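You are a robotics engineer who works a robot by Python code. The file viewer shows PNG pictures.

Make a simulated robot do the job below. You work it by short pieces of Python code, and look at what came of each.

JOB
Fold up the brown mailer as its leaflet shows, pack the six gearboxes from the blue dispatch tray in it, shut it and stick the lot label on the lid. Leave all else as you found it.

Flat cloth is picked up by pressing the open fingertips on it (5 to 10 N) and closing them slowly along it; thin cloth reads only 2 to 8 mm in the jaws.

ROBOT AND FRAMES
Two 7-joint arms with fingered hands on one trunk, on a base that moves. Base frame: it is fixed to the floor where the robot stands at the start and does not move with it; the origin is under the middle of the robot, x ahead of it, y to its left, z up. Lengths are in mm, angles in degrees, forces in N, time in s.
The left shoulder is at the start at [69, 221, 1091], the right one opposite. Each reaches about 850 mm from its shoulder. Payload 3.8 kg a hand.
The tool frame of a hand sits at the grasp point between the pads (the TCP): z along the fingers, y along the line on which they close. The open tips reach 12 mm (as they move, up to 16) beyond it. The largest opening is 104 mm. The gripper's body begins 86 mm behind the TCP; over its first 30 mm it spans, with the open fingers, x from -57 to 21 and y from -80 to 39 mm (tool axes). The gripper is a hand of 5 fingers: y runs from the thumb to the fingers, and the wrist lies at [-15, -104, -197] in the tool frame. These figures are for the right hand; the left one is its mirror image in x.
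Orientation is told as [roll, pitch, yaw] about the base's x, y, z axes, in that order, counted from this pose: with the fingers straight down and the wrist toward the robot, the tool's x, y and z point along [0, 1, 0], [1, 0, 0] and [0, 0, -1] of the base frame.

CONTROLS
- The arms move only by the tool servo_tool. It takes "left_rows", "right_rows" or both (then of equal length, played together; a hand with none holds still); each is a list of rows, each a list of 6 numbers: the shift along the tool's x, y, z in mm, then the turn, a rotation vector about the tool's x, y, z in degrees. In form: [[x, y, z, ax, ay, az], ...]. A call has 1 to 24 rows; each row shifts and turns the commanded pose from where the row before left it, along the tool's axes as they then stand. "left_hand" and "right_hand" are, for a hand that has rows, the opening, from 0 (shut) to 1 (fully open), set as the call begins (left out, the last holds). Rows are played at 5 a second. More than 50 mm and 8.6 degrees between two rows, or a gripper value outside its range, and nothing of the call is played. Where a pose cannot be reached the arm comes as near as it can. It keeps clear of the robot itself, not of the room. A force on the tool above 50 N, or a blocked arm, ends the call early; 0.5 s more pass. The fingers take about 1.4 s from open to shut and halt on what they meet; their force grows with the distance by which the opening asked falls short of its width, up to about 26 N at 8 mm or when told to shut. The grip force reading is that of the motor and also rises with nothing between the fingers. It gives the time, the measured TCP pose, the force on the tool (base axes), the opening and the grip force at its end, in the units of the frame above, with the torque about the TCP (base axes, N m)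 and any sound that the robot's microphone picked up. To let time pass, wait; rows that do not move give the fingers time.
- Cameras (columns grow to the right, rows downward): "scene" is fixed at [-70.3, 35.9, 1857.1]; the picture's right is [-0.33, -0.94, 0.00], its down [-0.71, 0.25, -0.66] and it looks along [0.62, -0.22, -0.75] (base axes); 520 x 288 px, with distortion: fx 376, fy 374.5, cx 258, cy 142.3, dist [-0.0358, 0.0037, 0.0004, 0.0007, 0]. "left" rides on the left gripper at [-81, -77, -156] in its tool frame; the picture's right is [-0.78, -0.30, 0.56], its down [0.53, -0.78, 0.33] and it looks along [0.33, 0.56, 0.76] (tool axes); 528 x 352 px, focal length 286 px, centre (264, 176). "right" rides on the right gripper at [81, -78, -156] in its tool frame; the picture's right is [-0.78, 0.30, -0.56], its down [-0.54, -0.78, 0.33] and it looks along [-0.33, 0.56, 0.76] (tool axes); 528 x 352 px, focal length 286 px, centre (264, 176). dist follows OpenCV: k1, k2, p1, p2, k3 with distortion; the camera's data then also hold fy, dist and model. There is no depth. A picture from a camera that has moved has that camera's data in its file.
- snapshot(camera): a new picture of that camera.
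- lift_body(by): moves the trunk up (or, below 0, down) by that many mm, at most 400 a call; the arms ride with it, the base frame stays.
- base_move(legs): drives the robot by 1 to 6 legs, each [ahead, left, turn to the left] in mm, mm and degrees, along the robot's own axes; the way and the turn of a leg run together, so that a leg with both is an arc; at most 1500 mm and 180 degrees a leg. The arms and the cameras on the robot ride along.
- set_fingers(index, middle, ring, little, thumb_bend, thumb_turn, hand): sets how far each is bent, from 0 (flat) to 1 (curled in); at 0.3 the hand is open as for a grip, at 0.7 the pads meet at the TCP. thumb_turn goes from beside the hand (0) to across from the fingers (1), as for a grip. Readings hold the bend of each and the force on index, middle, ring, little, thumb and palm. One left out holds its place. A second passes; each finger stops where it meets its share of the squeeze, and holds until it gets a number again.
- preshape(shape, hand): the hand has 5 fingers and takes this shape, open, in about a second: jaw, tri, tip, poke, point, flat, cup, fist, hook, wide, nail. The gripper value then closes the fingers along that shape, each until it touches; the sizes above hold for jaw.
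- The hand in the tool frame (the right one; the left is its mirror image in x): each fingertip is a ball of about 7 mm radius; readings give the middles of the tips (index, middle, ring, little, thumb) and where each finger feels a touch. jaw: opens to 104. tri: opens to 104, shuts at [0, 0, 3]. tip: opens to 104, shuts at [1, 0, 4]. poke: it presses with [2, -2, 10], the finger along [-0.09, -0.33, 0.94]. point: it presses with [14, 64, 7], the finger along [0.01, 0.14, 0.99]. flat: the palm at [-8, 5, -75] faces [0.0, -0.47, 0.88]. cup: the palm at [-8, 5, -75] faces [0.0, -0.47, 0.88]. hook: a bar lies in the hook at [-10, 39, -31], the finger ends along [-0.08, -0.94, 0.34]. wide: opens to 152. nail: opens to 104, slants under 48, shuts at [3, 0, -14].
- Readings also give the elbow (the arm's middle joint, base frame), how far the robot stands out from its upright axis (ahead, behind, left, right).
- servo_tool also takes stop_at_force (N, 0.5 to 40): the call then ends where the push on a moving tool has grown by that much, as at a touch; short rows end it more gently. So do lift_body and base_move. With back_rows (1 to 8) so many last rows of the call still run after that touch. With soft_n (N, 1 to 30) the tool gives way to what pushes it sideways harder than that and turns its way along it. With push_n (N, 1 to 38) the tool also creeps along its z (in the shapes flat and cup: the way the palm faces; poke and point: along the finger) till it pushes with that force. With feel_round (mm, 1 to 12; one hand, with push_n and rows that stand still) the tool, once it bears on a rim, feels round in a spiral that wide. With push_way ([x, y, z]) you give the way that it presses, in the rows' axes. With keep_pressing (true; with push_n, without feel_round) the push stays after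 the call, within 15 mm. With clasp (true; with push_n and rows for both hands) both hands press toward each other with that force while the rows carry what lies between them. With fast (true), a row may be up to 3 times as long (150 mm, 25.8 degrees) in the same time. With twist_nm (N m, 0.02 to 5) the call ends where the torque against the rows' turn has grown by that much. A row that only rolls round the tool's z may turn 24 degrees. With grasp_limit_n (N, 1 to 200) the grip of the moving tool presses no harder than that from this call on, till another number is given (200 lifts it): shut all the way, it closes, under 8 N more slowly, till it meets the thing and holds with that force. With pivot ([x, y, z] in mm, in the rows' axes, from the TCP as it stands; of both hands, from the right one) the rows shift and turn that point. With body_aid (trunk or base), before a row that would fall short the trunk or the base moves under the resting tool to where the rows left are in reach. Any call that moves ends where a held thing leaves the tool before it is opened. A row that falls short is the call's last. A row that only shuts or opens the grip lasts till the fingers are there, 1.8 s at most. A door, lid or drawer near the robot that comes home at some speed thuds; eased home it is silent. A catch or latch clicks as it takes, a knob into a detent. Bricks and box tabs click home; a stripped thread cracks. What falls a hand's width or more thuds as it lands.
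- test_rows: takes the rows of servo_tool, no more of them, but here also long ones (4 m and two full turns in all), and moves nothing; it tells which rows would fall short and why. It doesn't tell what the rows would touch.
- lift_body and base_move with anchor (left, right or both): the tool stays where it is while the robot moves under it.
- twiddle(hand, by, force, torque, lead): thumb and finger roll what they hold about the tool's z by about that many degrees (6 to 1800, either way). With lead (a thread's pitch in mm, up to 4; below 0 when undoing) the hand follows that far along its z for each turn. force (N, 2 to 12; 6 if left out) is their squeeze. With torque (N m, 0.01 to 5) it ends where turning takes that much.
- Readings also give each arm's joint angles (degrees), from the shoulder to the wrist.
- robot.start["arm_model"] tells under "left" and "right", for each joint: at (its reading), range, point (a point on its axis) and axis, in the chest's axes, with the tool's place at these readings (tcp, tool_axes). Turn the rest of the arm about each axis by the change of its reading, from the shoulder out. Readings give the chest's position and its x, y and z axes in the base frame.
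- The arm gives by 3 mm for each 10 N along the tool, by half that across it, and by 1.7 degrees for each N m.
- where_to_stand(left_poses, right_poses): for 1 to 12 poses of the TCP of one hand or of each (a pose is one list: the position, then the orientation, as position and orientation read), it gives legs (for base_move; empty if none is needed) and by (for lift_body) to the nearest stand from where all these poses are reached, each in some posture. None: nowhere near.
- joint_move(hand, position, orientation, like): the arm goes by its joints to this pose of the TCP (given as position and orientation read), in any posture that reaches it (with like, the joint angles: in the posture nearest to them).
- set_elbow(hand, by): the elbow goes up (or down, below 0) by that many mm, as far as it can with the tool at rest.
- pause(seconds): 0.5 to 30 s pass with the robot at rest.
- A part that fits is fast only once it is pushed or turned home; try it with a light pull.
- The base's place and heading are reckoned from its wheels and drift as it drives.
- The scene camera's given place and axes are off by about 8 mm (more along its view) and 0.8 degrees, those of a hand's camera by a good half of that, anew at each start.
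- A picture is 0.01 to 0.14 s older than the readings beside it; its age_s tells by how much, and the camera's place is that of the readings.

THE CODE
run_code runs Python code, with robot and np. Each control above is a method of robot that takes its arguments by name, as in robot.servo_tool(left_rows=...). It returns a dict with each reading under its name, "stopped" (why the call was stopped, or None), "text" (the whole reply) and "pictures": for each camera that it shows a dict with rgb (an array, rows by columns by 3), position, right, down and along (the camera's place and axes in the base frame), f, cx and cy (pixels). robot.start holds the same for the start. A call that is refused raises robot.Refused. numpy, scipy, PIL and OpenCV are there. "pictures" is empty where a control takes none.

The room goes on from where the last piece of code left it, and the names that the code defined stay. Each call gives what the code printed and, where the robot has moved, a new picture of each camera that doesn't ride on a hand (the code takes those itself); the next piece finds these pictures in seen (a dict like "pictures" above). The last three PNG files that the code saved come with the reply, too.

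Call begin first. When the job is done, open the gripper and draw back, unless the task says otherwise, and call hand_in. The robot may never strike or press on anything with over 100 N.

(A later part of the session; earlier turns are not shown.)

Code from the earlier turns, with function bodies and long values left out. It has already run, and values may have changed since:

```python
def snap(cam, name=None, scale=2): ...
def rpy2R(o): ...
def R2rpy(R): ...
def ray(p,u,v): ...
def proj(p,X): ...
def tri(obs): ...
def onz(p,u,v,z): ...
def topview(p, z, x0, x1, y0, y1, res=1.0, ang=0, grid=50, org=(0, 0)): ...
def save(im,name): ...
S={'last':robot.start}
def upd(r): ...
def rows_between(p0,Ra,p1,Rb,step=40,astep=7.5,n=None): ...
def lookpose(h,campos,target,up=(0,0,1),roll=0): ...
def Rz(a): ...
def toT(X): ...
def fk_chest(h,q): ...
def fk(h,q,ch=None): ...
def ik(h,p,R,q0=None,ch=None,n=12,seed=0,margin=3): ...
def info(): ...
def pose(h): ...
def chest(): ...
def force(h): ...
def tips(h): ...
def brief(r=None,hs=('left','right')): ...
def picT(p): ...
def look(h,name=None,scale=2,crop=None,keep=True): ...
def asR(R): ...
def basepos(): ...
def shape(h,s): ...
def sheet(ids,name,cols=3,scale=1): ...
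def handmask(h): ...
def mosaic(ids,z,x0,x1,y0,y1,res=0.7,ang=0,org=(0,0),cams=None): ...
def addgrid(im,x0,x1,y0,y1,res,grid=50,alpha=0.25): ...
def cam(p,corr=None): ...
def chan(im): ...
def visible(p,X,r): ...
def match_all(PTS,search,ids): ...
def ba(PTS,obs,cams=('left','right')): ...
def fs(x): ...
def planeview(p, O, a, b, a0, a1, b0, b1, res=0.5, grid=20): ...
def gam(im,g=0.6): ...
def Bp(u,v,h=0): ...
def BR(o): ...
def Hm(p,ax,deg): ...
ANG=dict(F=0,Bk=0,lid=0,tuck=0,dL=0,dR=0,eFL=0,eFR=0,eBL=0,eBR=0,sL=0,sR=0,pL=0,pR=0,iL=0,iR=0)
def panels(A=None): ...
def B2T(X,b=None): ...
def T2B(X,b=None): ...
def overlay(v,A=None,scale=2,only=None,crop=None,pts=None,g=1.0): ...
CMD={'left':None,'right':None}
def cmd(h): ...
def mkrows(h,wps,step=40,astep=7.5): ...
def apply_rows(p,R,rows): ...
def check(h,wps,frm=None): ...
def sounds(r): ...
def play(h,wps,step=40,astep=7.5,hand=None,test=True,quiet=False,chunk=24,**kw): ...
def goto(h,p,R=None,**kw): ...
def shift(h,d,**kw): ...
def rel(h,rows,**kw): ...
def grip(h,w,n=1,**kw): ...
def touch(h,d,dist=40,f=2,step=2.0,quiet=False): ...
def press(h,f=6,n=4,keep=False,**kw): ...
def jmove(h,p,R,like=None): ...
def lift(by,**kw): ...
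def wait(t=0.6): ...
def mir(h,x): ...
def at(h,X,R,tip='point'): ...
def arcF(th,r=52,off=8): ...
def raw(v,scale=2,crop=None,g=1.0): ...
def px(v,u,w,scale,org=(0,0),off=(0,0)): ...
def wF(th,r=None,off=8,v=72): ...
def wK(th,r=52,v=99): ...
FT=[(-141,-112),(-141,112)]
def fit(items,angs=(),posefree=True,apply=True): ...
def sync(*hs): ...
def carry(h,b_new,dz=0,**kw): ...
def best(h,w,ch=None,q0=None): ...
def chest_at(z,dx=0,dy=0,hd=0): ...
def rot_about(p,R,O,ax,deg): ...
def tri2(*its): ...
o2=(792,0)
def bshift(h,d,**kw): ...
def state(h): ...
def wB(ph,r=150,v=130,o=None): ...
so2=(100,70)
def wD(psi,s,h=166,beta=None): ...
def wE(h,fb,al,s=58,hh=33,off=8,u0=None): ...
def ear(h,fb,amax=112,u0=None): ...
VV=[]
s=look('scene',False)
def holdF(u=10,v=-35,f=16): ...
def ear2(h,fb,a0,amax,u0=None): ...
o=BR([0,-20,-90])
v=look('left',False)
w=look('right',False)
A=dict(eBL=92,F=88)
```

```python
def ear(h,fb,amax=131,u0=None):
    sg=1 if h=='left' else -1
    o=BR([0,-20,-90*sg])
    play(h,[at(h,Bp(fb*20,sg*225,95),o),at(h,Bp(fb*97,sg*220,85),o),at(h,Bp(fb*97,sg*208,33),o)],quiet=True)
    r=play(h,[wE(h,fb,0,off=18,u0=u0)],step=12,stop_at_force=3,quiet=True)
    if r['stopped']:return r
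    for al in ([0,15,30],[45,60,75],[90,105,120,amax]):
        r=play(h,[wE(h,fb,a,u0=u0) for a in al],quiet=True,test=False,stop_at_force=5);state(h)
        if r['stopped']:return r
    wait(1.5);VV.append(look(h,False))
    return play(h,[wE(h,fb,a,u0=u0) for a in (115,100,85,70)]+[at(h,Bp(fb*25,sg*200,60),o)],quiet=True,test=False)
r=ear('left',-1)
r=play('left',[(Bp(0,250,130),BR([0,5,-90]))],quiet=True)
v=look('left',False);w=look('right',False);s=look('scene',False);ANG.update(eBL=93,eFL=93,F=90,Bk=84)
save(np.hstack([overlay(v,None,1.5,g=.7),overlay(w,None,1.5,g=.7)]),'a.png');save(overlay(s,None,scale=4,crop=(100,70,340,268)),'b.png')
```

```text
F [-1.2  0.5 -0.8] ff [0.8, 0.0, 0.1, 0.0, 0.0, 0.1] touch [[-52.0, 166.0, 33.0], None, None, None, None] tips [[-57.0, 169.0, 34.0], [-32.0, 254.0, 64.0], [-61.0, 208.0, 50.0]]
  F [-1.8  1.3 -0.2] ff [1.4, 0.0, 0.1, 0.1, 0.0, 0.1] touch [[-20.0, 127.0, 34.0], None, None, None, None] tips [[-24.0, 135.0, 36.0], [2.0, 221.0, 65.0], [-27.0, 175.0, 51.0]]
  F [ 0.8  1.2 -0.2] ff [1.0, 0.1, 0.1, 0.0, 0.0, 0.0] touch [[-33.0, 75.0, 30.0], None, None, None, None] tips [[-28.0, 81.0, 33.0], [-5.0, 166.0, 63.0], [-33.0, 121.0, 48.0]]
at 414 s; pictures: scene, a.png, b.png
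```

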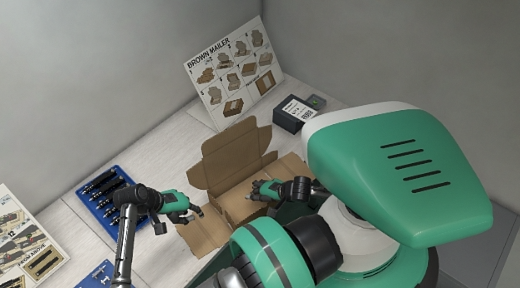

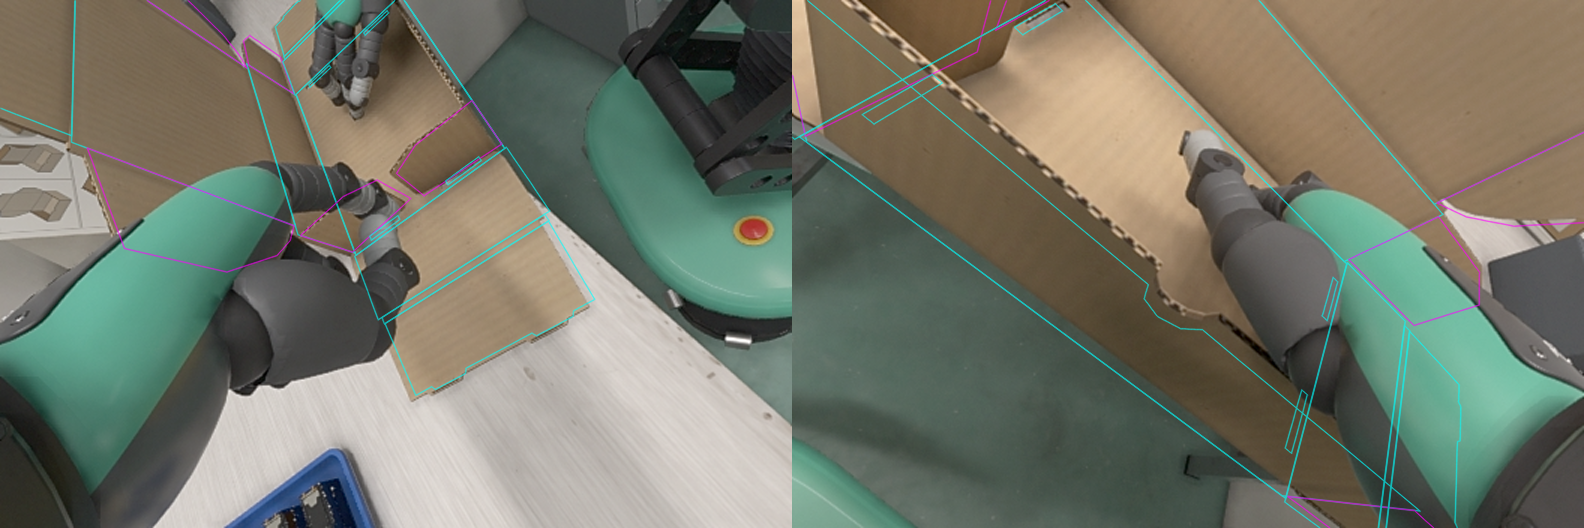

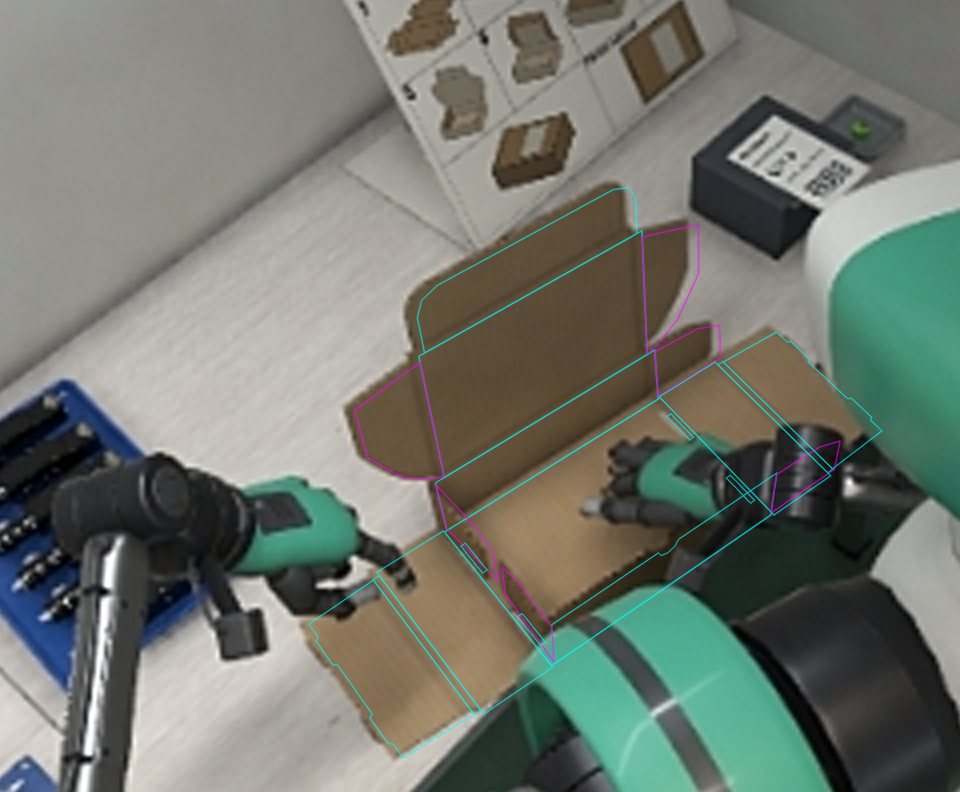

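```python
CMD['right']=None
r=shift('right',[0,0,110],quiet=True);sync('right')
r=play('right',[(Bp(-20,-200,170),BR([0,0,45])),(Bp(-10,-250,150),BR([0,0,80]))])
shape('right','point')
shape('left','jaw');r=grip('left',0.0,3,grasp_limit_n=8)
r=play('left',[(Bp(-10,150,140),BR([0,0,-80]))],quiet=True)
v=look('left',False);w=look('right',False);s=look('scene',False)
save(overlay(v,None,2,g=.7),'a.png');save(overlay(w,None,2,g=.7),'b.png')
```

```text
t=418.0 stop=None
 right: p=[ 332.5 -674.9  928.5] o=[ 0.  -0.3 67.7] F=[-0.2  0.3  0.7] w=44.8 g=0.0 ff=[0.0, 0.0, 0.0, 0.0, 0.1, 0.0] q=[ 28  43 -13 107  84 -96 -56]
at 426 s; pictures: scene, a.png, b.png
```

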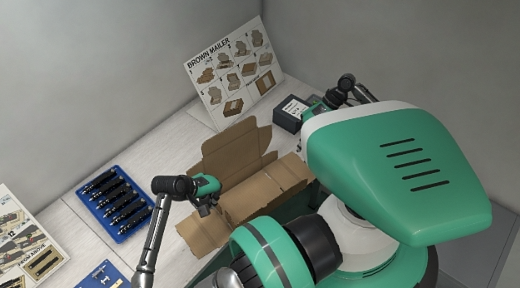

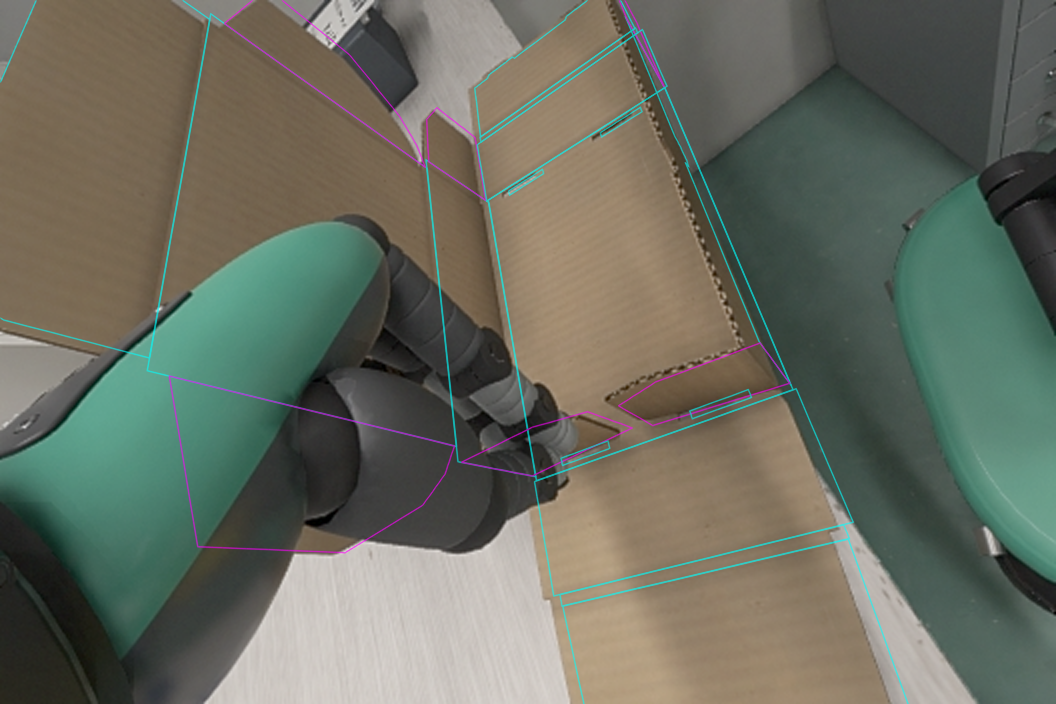

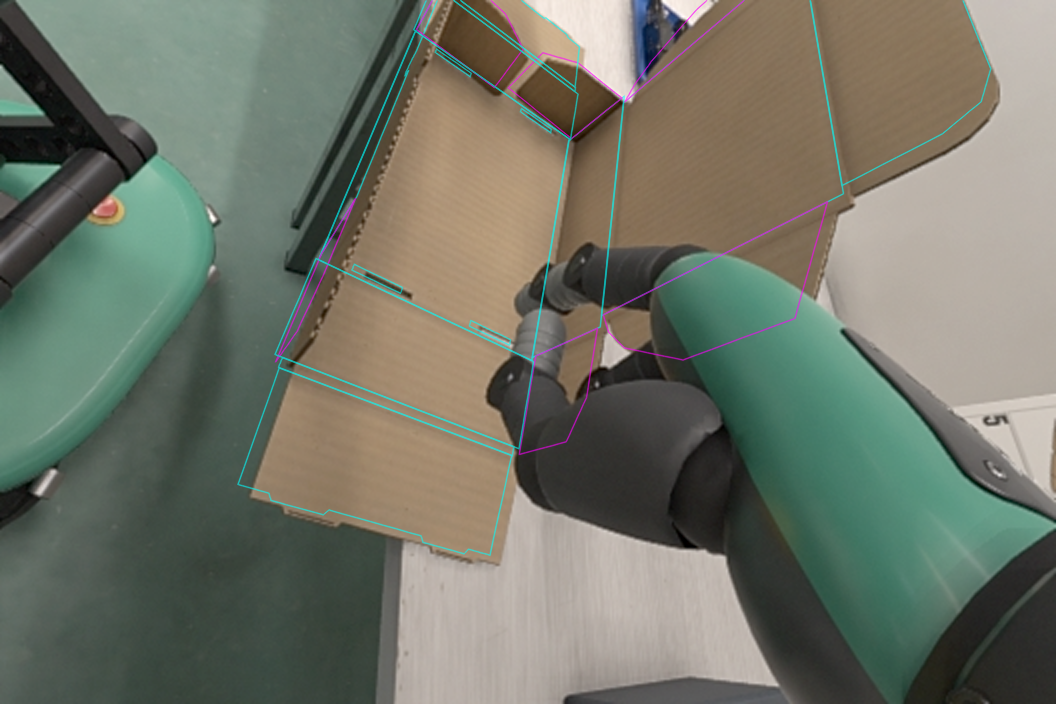

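```python
ANG.update(iR=3,iL=3)
fit([(px(v,616,124,2),'base',(-41,-109)),(px(v,519,184,2),'base',(41,-109)),(px(v,545,598,2),'sL',(78,180)),(px(v,828,530,2),'sL',(-78,180)),(px(v,700,240,2),'F',FT),(px(v,607,398,2),'eFL',(-123,185)),(px(v,620,433,2),'eBL',(80,185)),(px(v,582,416,2),'eBL',(123,185)),
(px(w,385,283,2),'base',(-41,-109)),(px(w,499,564,2),'iR',(70.5,-248)),(px(w,251,496,2),'iR',(-70.5,-248)),(px(w,855,205,2),'lid',(291,-104)),(px(w,606,315,2),'Bk',(141.5,-104)),(px(w,497,95,2),'eFL',(-80,185)),(px(w,516,94,2),'eBL',(80,185)),(px(w,375,195,2),'F',FT)],['F','Bk','lid','eFL','eBL','iR'])
def holdJ(h,u=-5,v=30,f=16,yaw=80):
    sg=1 if h=='left' else -1;o=BR([0,0,-yaw*sg])
    play(h,[(Bp(u,v,max(T2B(cmd(h)[0])[2],110)),o),(Bp(u,v,30),o)],step=30,quiet=True)
    touch(h,[0,0,-1],24,f=3,step=2,quiet=True)
    return press(h,f,n=5,keep=True)
r=holdJ('left');state('left')
w=look('right',False);save(overlay(w,None,2,g=.7),'b.png')
```

```text
fit {'c': array([ 404.9, -437.6]), 'a': -12.54340838093467} {'F': 90.5, 'Bk': 86.0, 'lid': -2.0, 'eFL': 97.6, 'eBL': 92.3, 'iR': -0.1} res [1.9 0.9 0.9 4.1 0.3 1.5 1.8 0.3 0.9 2.8 3.5 0.2 1.8 0.9 1.8 1.1]
t=432.7 stop=None
 left: p=[ 407.1 -406.1  795. ] o=[ -0.2   0.3 -92.4] F=[-1.2  3.1 16.1] w=0.1 g=8.1 ff=[0.1, 0.0, 0.1, 0.1, 23.9, 0.1] q=[ 25  38 -42 110  59 -65 -30]
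  F [-1.8  2.7 16.1] ff [0.1, 0.0, 0.1, 0.1, 23.9, 0.1] touch [None, None, None, None, [-7.0, 38.0, 5.0]] tips [[-10.0, 28.0, 11.0], [6.0, 31.0, 11.0], [-5.0, 38.0, 12.0]]
at 433 s; pictures: scene, b.png
```

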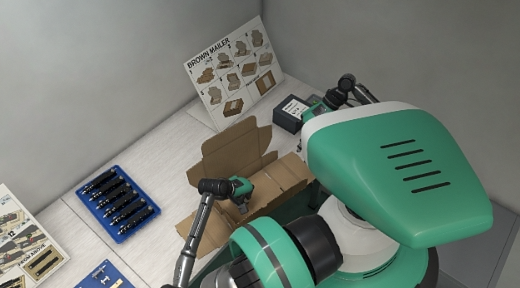

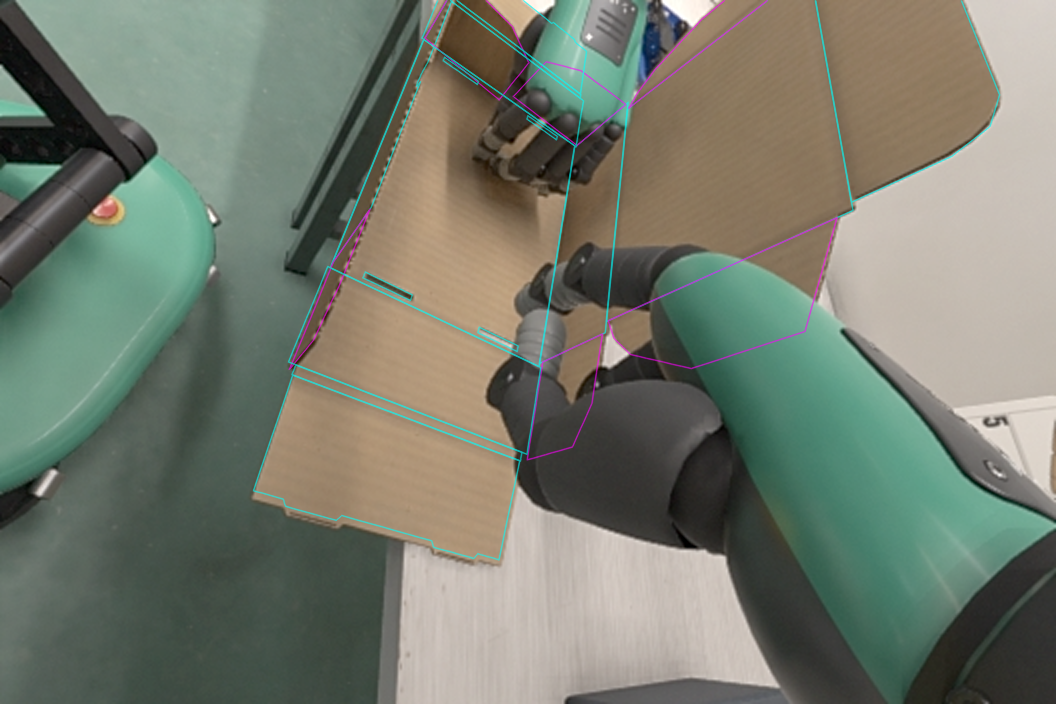

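```python
def oE(fb,al):
    if fb<0: return BR([0,-20,85])
    t=np.clip(al/50,0,1);return BR([0,-5-15*t,70+12*t])
def wE(h,fb,al,s=58,hh=33,off=8,u0=None):
    a=np.radians(al);u0=u0 or 76.5
    u=fb*(u0-s*np.sin(a)+off*np.cos(a));v=-(112.5+s*np.cos(a)+off*np.sin(a))
    return at(h,Bp(u,v,hh),oE(fb,al),'point')
def earR(fb,amax=129,u0=None):
    h='right';o=oE(fb,0)
    play(h,[at(h,Bp(fb*20,-215,105),o),at(h,Bp(fb*98,-200,95),o)],quiet=True)
    r=play(h,[at(h,Bp(fb*98,-192,40),o),wE(h,fb,0,off=19,u0=u0)],step=15,stop_at_force=3,quiet=True)
    if r['stopped']:return r
    for al in ([0,15,30],[45,60,75],[90,105,120,amax]):
        r=play(h,[wE(h,fb,a,u0=u0) for a in al],quiet=True,test=False,stop_at_force=5);state(h)
        if r['stopped']:return r
    wait(1.5);VV.append(look(h,False))
    return play(h,[wE(h,fb,a,u0=u0) for a in (115,100,85,70)]+[at(h,Bp(fb*25,-195,65),oE(fb,90))],quiet=True,test=False)
r=earR(1,u0=78)
if not r['stopped']: r=earR(-1)
r=play('right',[(Bp(0,-250,140),BR([0,5,85]))],quiet=True)
w=look('right',False);s=look('scene',False);ANG.update(eBR=92,eFR=92)
save(overlay(w,None,2,g=.7),'a.png');save(overlay(s,None,scale=4,crop=(100,70,340,268)),'b.png')
```

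```text
F [ 1.4 -0.3  0.8] ff [1.0, 0.0, 0.0, 0.0, 0.0, 0.0] touch [[53.0, -159.0, 30.0], None, None, None, None] tips [[58.0, -164.0, 32.0], [61.0, -248.0, 69.0], [45.0, -200.0, 51.0]]
  F [-0.3 -0.3  0.3] ff [0.6, 0.1, 0.0, 0.0, 0.0, 0.0] touch [[20.0, -124.0, 28.0], None, None, None, None] tips [[23.0, -132.0, 33.0], [36.0, -220.0, 61.0], [16.0, -171.0, 47.0]]
  F [-0.4 -0.4 -0.6] ff [0.8, 0.0, 0.1, 0.1, 0.0, 0.0] touch [[32.0, -72.0, 28.0], None, None, None, None] tips [[27.0, -79.0, 32.0], [39.0, -166.0, 61.0], [19.0, -118.0, 46.0]]
  F [-2.3  0.4 -0.3] ff [1.1, 0.1, 0.0, 0.1, 0.1, 0.0] touch [[-53.0, -158.0, 30.0], None, None, None, None] tips [[-57.0, -165.0, 32.0], [-40.0, -252.0, 61.0], [-62.0, -205.0, 47.0]]
  F [-0.  -0.1 -1.3] ff [0.6, 0.0, 0.0, 0.0, 0.1, 0.0] touch [[-19.0, -125.0, 30.0], None, None, None, None] tips [[-23.0, -133.0, 32.0], [-8.0, -219.0, 61.0], [-31.0, -171.0, 47.0]]
  F [ 0.1 -1.2  0.1] ff [0.9, 0.0, 0.0, 0.1, 0.0, 0.0] touch [[-32.0, -72.0, 30.0], None, None, None, None] tips [[-27.0, -80.0, 32.0], [-11.0, -167.0, 61.0], [-34.0, -119.0, 47.0]]
at 465 s; pictures: scene, a.png, b.png
```

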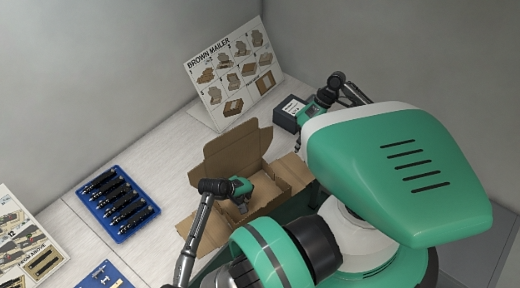

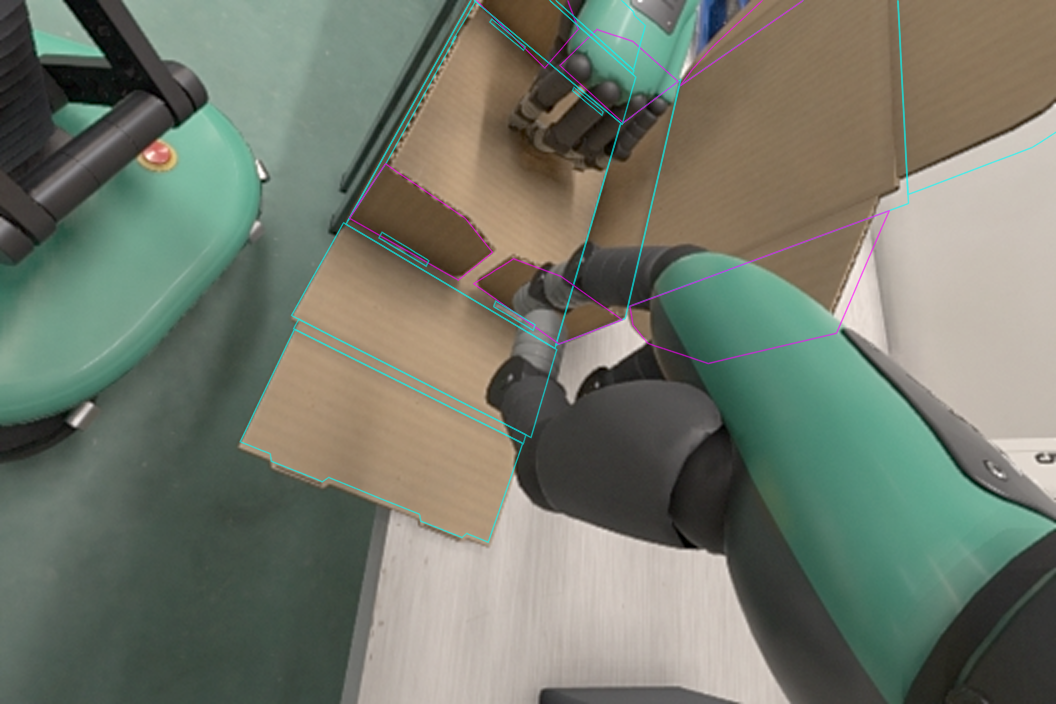

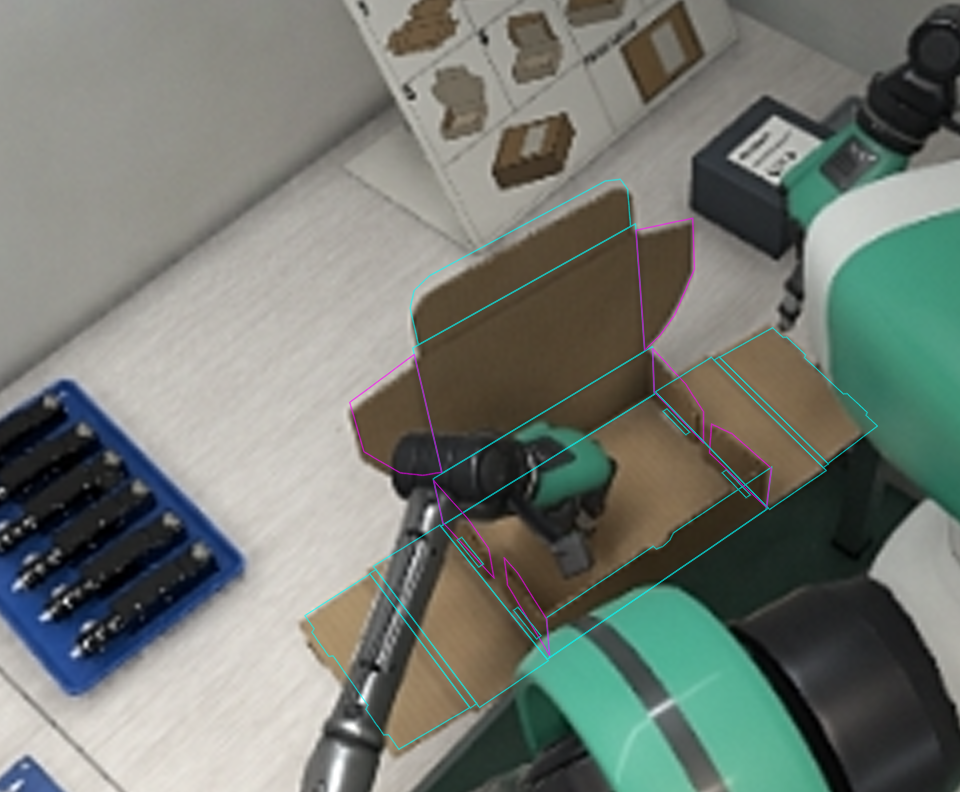

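```python
ANG.update(Bk=87,lid=-1,iL=0,iR=0)
def thumbhook(h):
    shape(h,'nail');grip(h,0.46,4,grasp_limit_n=200)
    upd(robot.set_fingers(index=1.0,hand=h));wait();print(S['last'][h+'_fingertips'])
thumbhook('right')
def wS(h,ph,r=125,u=-25,pitch=-20,off=8):
    sg=1 if h=='left' else -1;t=np.radians(ph)
    return at(h,Bp(u,sg*(115+r*np.cos(t)+off*np.sin(t)),0.8+r*np.sin(t)-off*np.cos(t)),BR([0,pitch,-90*sg]),'thumb')
o=BR([0,-20,90])
pre=[at('right',Bp(-28,-275,60),o,'thumb'),at('right',Bp(-28,-272,-12),o,'thumb'),at('right',Bp(-28,-243,-12),o,'thumb')]
print(check('right',pre+[wS('right',t,u=-28) for t in range(0,106,10)]))
r=play('right',pre[:1],quiet=True)
r=play('right',pre[1:],step=12,stop_at_force=3);state('right')
w=look('right',False);save(overlay(w,None,2,g=.7),'a.png')
```

```text
[[5.3, -10.1, -44.1], [-9.7, -4.6, -46.5], [-25.5, -6.8, -54.8], [-36.8, -7.7, -60.4], [0.9, -32.4, -14.4]]
(True, 'every row is in reach\nright fingertips at the last pose, as now bent (base frame): [[573.0, -256.0, 941.0], [584.0, -245.0, 945.0], [601.0, -245.0, 952.0], [614.0, -244.0, 957.0], [580.0, -263.0, 904.0]]')
t=476.6 stop=None
 right: p=[ 334.2 -632.5  765.6] o=[ -0.3 -20.1  77.7] F=[ 0.3  1.  -0.1] w=36.1 g=0.0 ff=[0.0, 0.1, 0.0, 0.1, 0.1, 0.0] q=[ 18  31 -15  81  90 -88 -92]
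  F [ 0.   1.  -0.1] ff [0.0, 0.1, 0.0, 0.1, 0.1, 0.0] touch [] tips [[-32.0, -231.0, 37.0], [-17.0, -226.0, 27.0], [-28.0, -241.0, -13.0]]
at 477 s; pictures: scene, a.png
```

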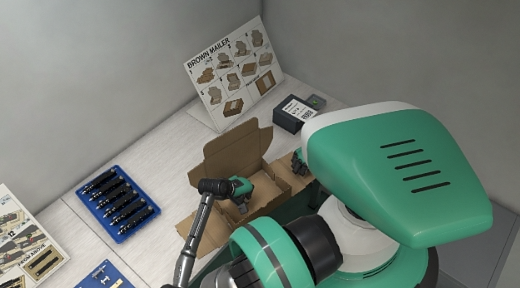

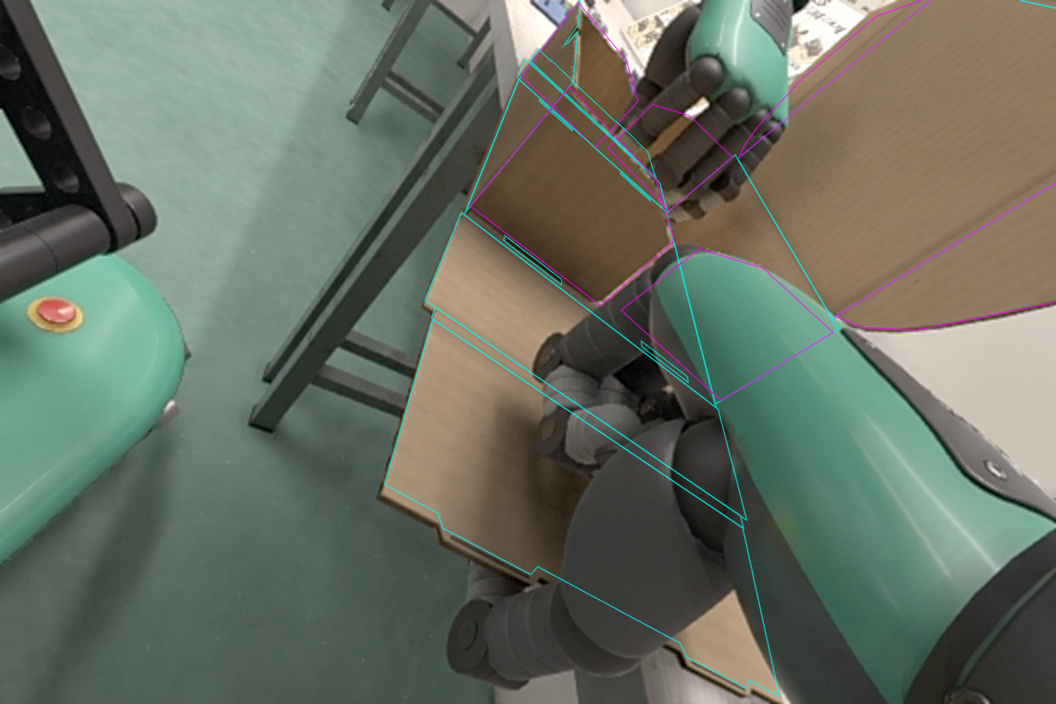

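```python
r=play('right',[at('right',Bp(-28,-250,-14),o,'thumb'),at('right',Bp(-13,-250,-14),o,'thumb'),at('right',Bp(-13,-243,-12),o,'thumb')],quiet=True,stop_at_force=3);state('right')
for phs in ([0,6,12],[20,30,40],[50,60,70],[80,88,96]):
    r=play('right',[wS('right',t,u=-13,r=127 if t<25 else 124) for t in phs],quiet=True,test=False,stop_at_force=6);state('right')
    if r['stopped']:break
v=look('left',False);w=look('right',False);s=look('scene',False);A=dict(sR=85,pR=12,iR=12)
save(np.hstack([overlay(v,A,1.5,g=.7),overlay(w,A,1.5,g=.7)]),'a.png');save(overlay(s,A,scale=4,crop=(100,70,340,268)),'b.png');brief()
```

```text
F [-0.2  0.8 -0.9] ff [0.1, 0.0, 0.1, 0.0, 0.0, 0.0] touch [] tips [[-17.0, -230.0, 37.0], [-2.0, -225.0, 27.0], [-13.0, -240.0, -13.0]]
  F [ 1.7  0.4 -0.2] ff [0.0, 0.1, 0.0, 0.0, 0.7, 0.0] touch [None, None, None, None, [-15.0, -235.0, 23.0]] tips [[-18.0, -228.0, 67.0], [-3.0, -223.0, 57.0], [-14.0, -238.0, 17.0]]
  F [-0.1  0.1 -1. ] ff [0.1, 0.0, 0.1, 0.0, 1.2, 0.0] touch [None, None, None, None, [-14.0, -208.0, 78.0]] tips [[-18.0, -203.0, 124.0], [-3.0, -198.0, 113.0], [-13.0, -214.0, 73.0]]
  F [ 0.9 -2.4  0. ] ff [0.0, 0.1, 0.0, 0.1, 1.0, 0.0] touch [None, None, None, None, [-13.0, -157.0, 113.0]] tips [[-18.0, -153.0, 163.0], [-3.0, -148.0, 152.0], [-14.0, -163.0, 112.0]]
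  F [ 0.4 -0.9  0.4] ff [0.0, 0.1, 0.1, 0.0, 1.7, 0.0] touch [None, None, None, None, [-8.0, -102.0, 115.0]] tips [[-17.0, -99.0, 173.0], [-2.0, -94.0, 163.0], [-12.0, -110.0, 123.0]]
t=488.7 stop=None
 left: p=[ 407.3 -406.5  794.9] o=[ -0.2   0.3 -92.3] F=[-0.1  3.3 15.2] w=0.1 g=8.0 ff=[0.0, 0.0, 0.1, 0.0, 23.0, 0.0] q=[ 25  38 -42 110  59 -65 -30]
 right: p=[ 377.8 -507.4  901.6] o=[ -0.3 -20.1  77.8] F=[ 0.2 -1.   0.4] w=36.6 g=0.9 ff=[0.0, 0.1, 0.1, 0.0, 1.7, 0.0] q=[ 26  24 -22 103  84 -86 -62]
at 489 s; pictures: scene, a.png, b.png
```

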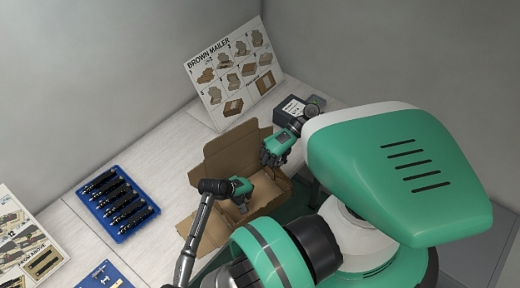

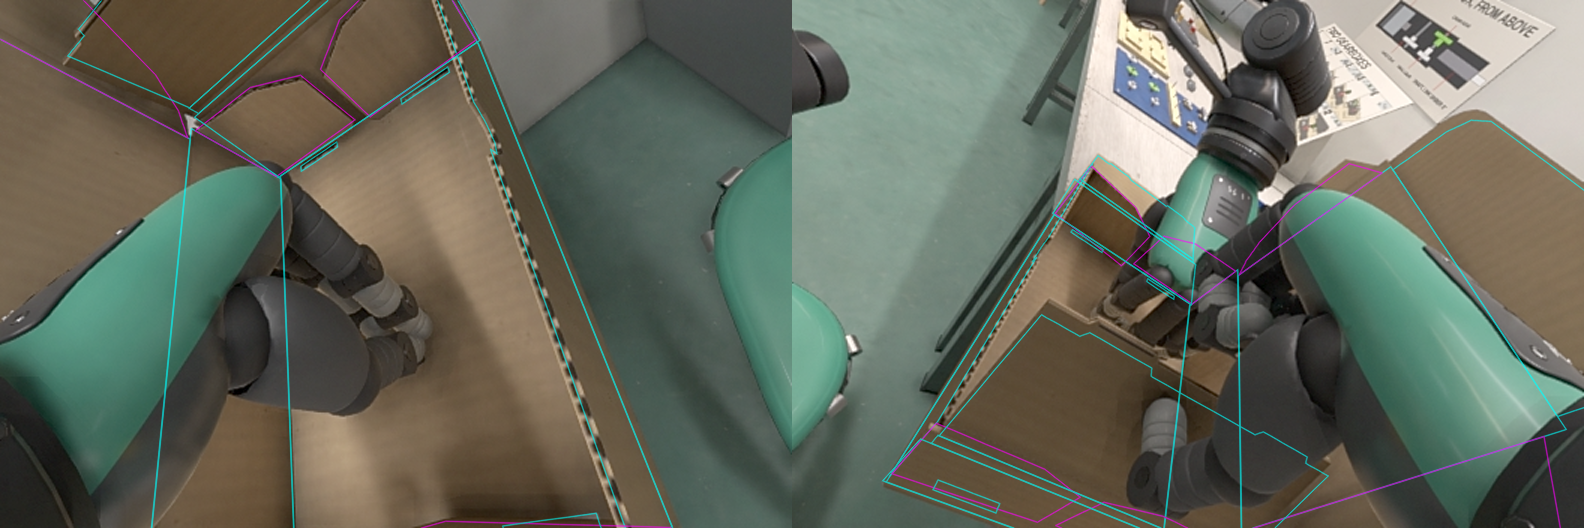

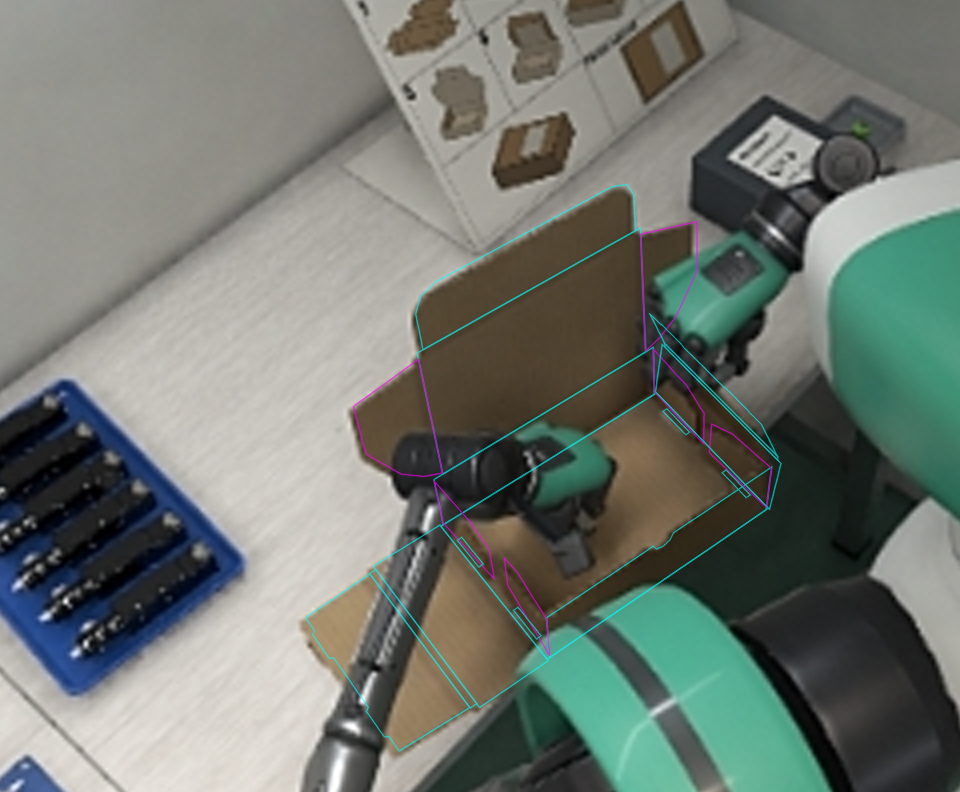

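```python
r=play('right',[wS('right',t,u=-13,r=123) for t in (100,105)],quiet=True,test=False,stop_at_force=6);state('right')
wait(3);state('right');v1=look('left',False)
r=play('right',[wS('right',t,u=-13,r=124) for t in (95,85,75,65,55,45)],quiet=True,test=False);state('right')
r=play('right',[at('right',Bp(-13,-240,110),o,'thumb')],quiet=True)
v=look('left',False);w=look('right',False);A=dict(sR=60,pR=3,iR=3)
save(np.hstack([overlay(v1,dict(sR=90,pR=18,iR=12),1.5,g=.7),overlay(v,A,1.5,g=.7)]),'a.png');save(overlay(w,A,2,g=.7),'b.png')
```

```text
F [ 0.5 -2.8  1.4] ff [0.1, 0.0, 0.0, 0.0, 2.3, 0.0] touch [None, None, None, None, [-9.0, -85.0, 113.0]] tips [[-18.0, -82.0, 170.0], [-3.0, -77.0, 160.0], [-13.0, -92.0, 120.0]]
  F [ 0.5 -1.9  0.1] ff [0.0, 0.1, 0.0, 0.0, 1.9, 0.0] touch [None, None, None, None, [-10.0, -84.0, 113.0]] tips [[-18.0, -82.0, 170.0], [-3.0, -77.0, 160.0], [-13.0, -92.0, 119.0]]
  F [ 1.3  0.1 -0.4] ff [0.2, 0.0, 0.0, 0.1, 0.1, 0.1] touch [] tips [[-19.0, -197.0, 130.0], [-4.0, -192.0, 119.0], [-14.0, -207.0, 80.0]]
at 495 s; pictures: scene, a.png, b.png
```

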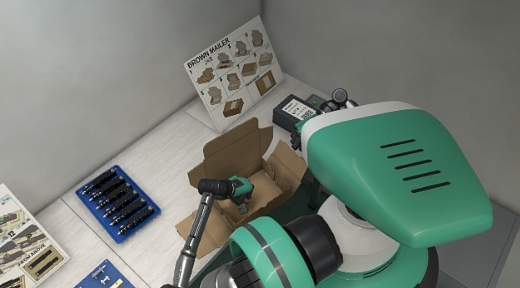

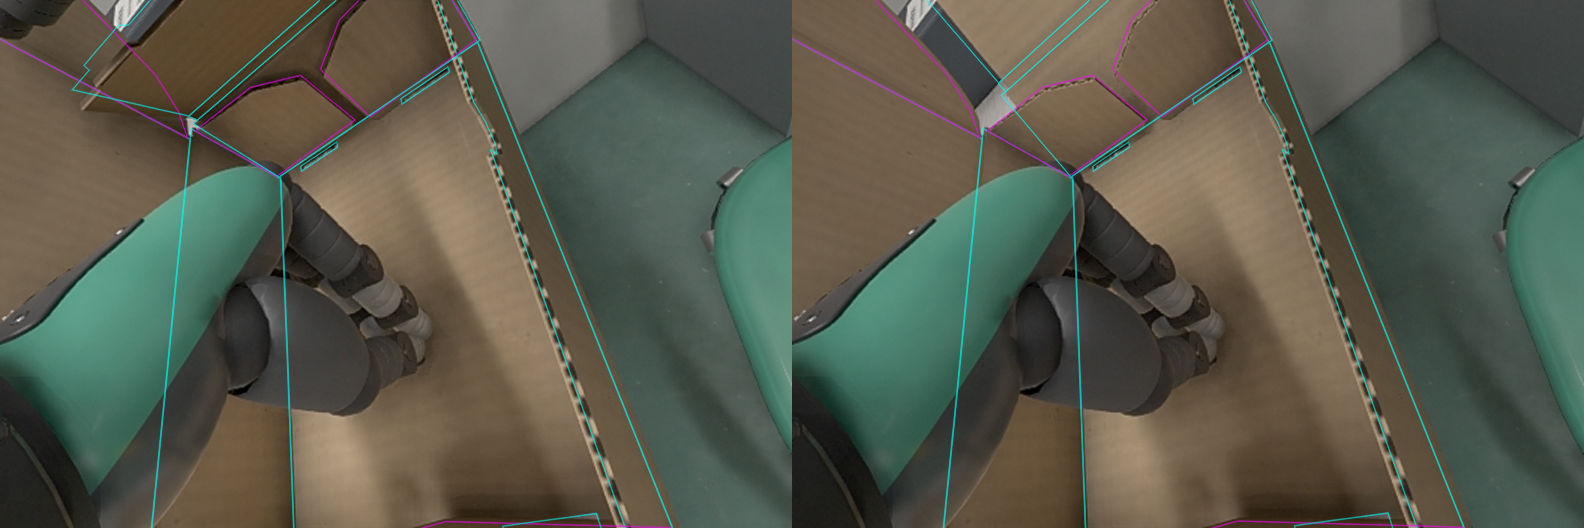

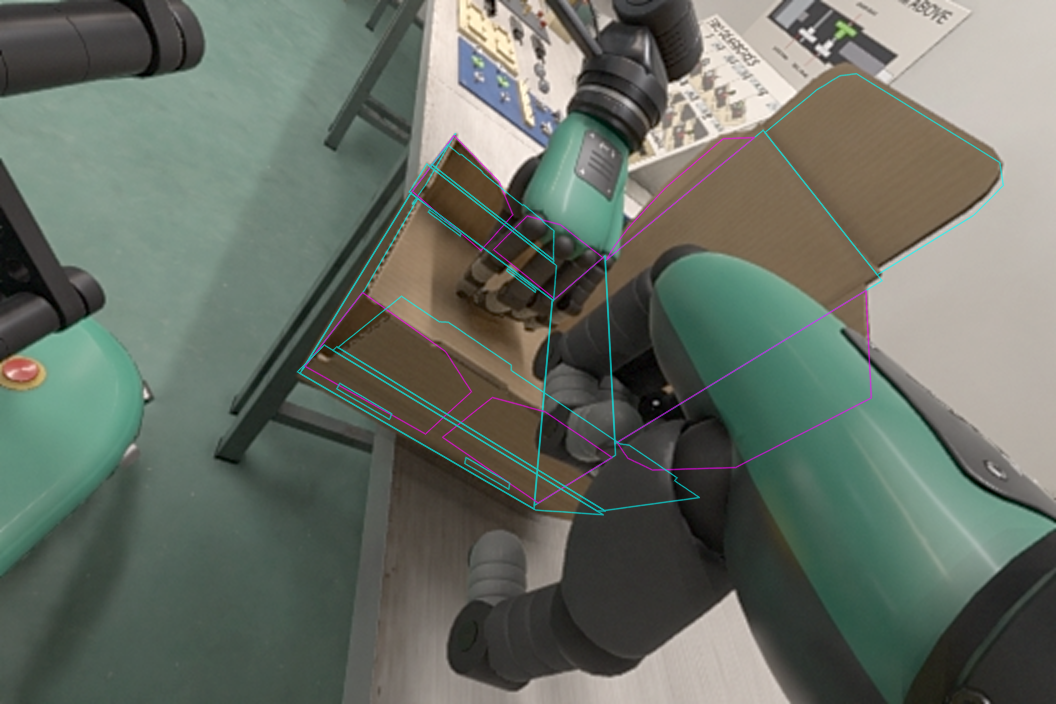

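```python
ANG.update(sR=58,pR=0,iR=2)
r=play('right',[at('right',Bp(-13,-240,170),o,'thumb')],quiet=True)
CMD['left']=None
r=shift('left',[0,0,115],quiet=True);sync('left')
r=play('left',[(Bp(-5,200,140),BR([0,0,-90]))],quiet=True)
shape('right','jaw');grip('right',0.0,3,grasp_limit_n=8)
r=play('right',[(Bp(-5,-100,165),BR([0,0,80]))],quiet=True)
r=holdJ('right',u=-3,v=-35,f=18)
r=play('left',[(Bp(0,262,110),BR([0,0,-90]))],quiet=True)
thumbhook('left')
v=look('left',False);w=look('right',False)
save(overlay(v,None,2,g=.7),'a.png');save(overlay(w,None,2,g=.7),'b.png')
```

```text
t=512.2 stop=None
 right: p=[ 395.9 -468.8  794.3] o=[-0.2 -0.6 67.5] F=[-1.2 -2.  16.3] w=0.0 g=7.8 ff=[11.7, 0.1, 0.1, 0.0, 16.2, 0.1] q=[ 30  23 -43  98  60 -74 -46]
[[-5.1, -10.2, -44.6], [9.3, -3.7, -47.2], [25.0, -6.8, -56.6], [35.8, -8.4, -61.9], [-0.6, -32.1, -14.3]]
at 519 s; pictures: scene, a.png, b.png
```

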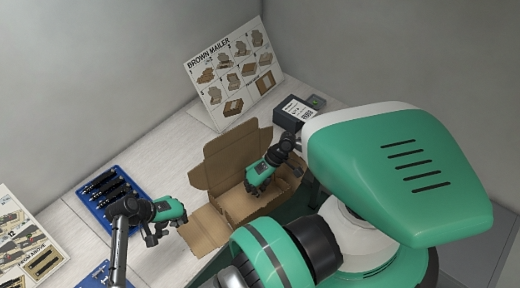

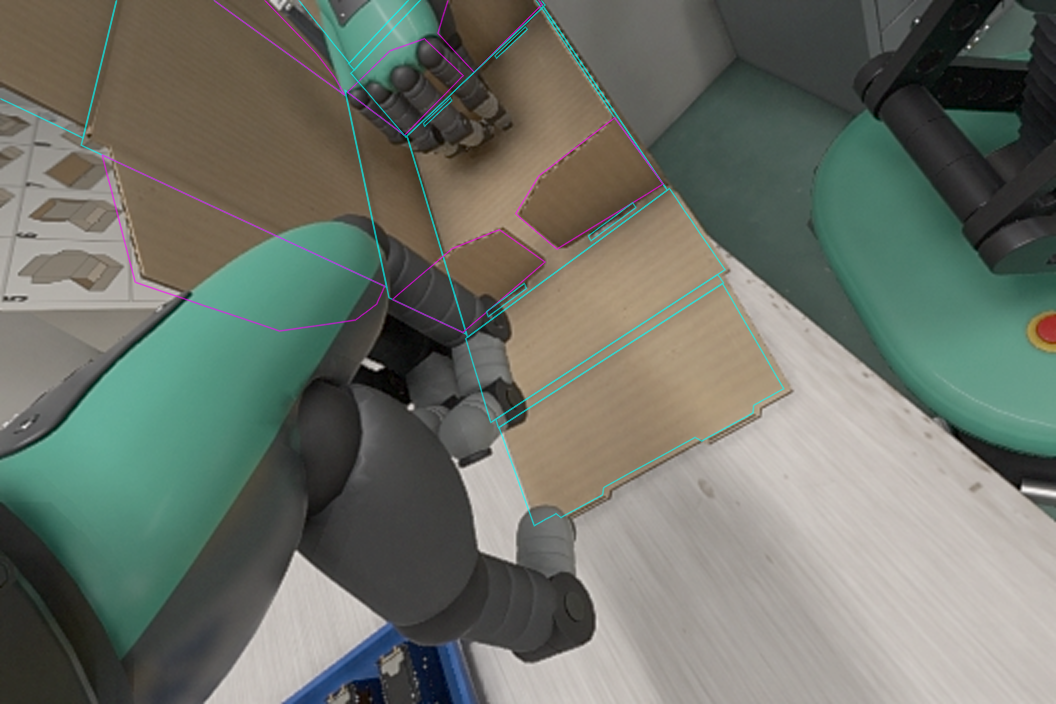

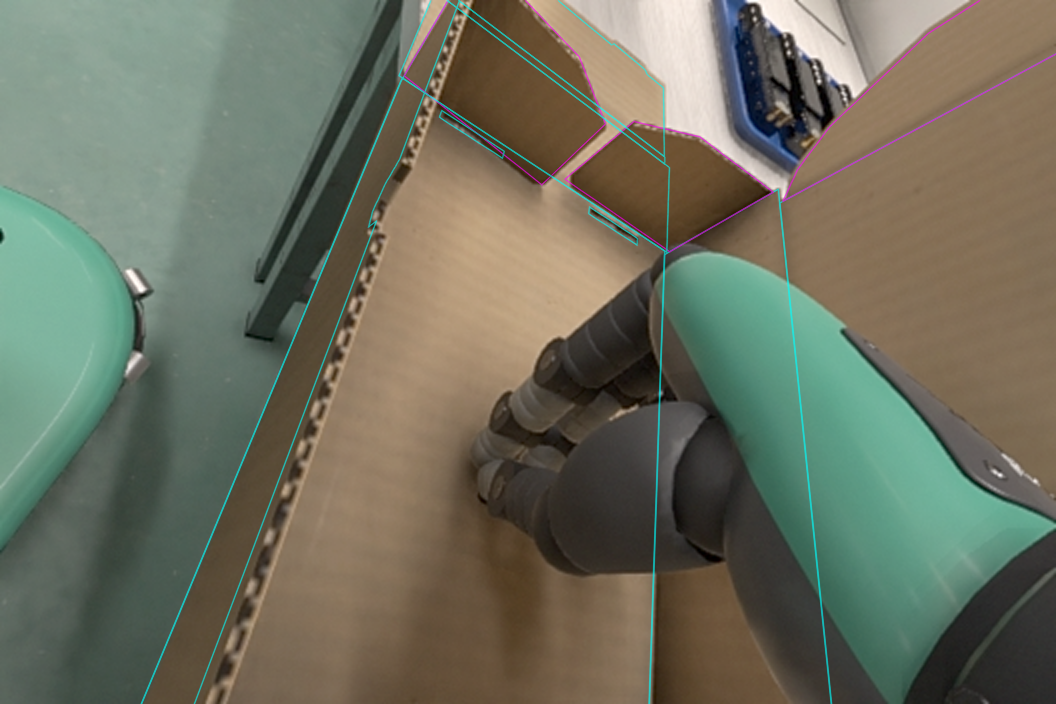

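```python
o=BR([0,3,-90])
r=play('left',[at('left',Bp(0,268,22),o,'thumb')],quiet=True)
r=touch('left',[0,0,-1],20,f=2,step=1.5);state('left')
r=press('left',3,n=3);state('left')
r=rel('left',[[0,2.5,0,0,0,0]]*8,push_n=3);state('left')
v=look('left',False);save(overlay(v,None,2,g=.7),'a.png')
```

```text
t=522.5 stop=stopped in row 11 (left hand): the force on the tool changed by as much as was asked; the commanded pose now lies on the row's line, as far along as the tool got
 left: p=[ 461.  -209.4  774. ] o=[   0.3    2.6 -102.5] F=[ 0.   0.8 -1.1] w=36.2 g=0.0 ff=[0.0, 0.0, 0.1, 0.0, 0.0, 0.1] q=[  9  57 -21 102  86 -68 -69]
  F [-0.1  0.8 -1.1] ff [0.0, 0.0, 0.1, 0.0, 0.0, 0.1] touch [] tips [[-2.0, 238.0, 51.0], [14.0, 237.0, 41.0], [4.0, 266.0, 9.0]]
t=523.3 stop=None
 left: p=[ 461.3 -209.   773.7] o=[   0.3    2.7 -102.5] F=[-1.5  0.8  3.9] w=36.1 g=1.1 ff=[0.0, 0.0, 0.0, 0.0, 3.7, 0.0] q=[  9  57 -21 102  86 -68 -69]
  F [-1.6  0.5  3.9] ff [0.0, 0.0, 0.0, 0.0, 3.7, 0.0] touch [None, None, None, None, [8.0, 262.0, 1.0]] tips [[-2.0, 238.0, 51.0], [14.0, 237.0, 40.0], [4.0, 267.0, 9.0]]
  F [-0.1  8.4  5.7] ff [0.0, 0.0, 0.0, 0.0, 10.1, 0.0] touch [None, None, None, None, [4.0, 250.0, 3.0]] tips [[-3.0, 222.0, 51.0], [13.0, 221.0, 41.0], [3.0, 253.0, 10.0]]
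at 525 s; pictures: scene, a.png
```

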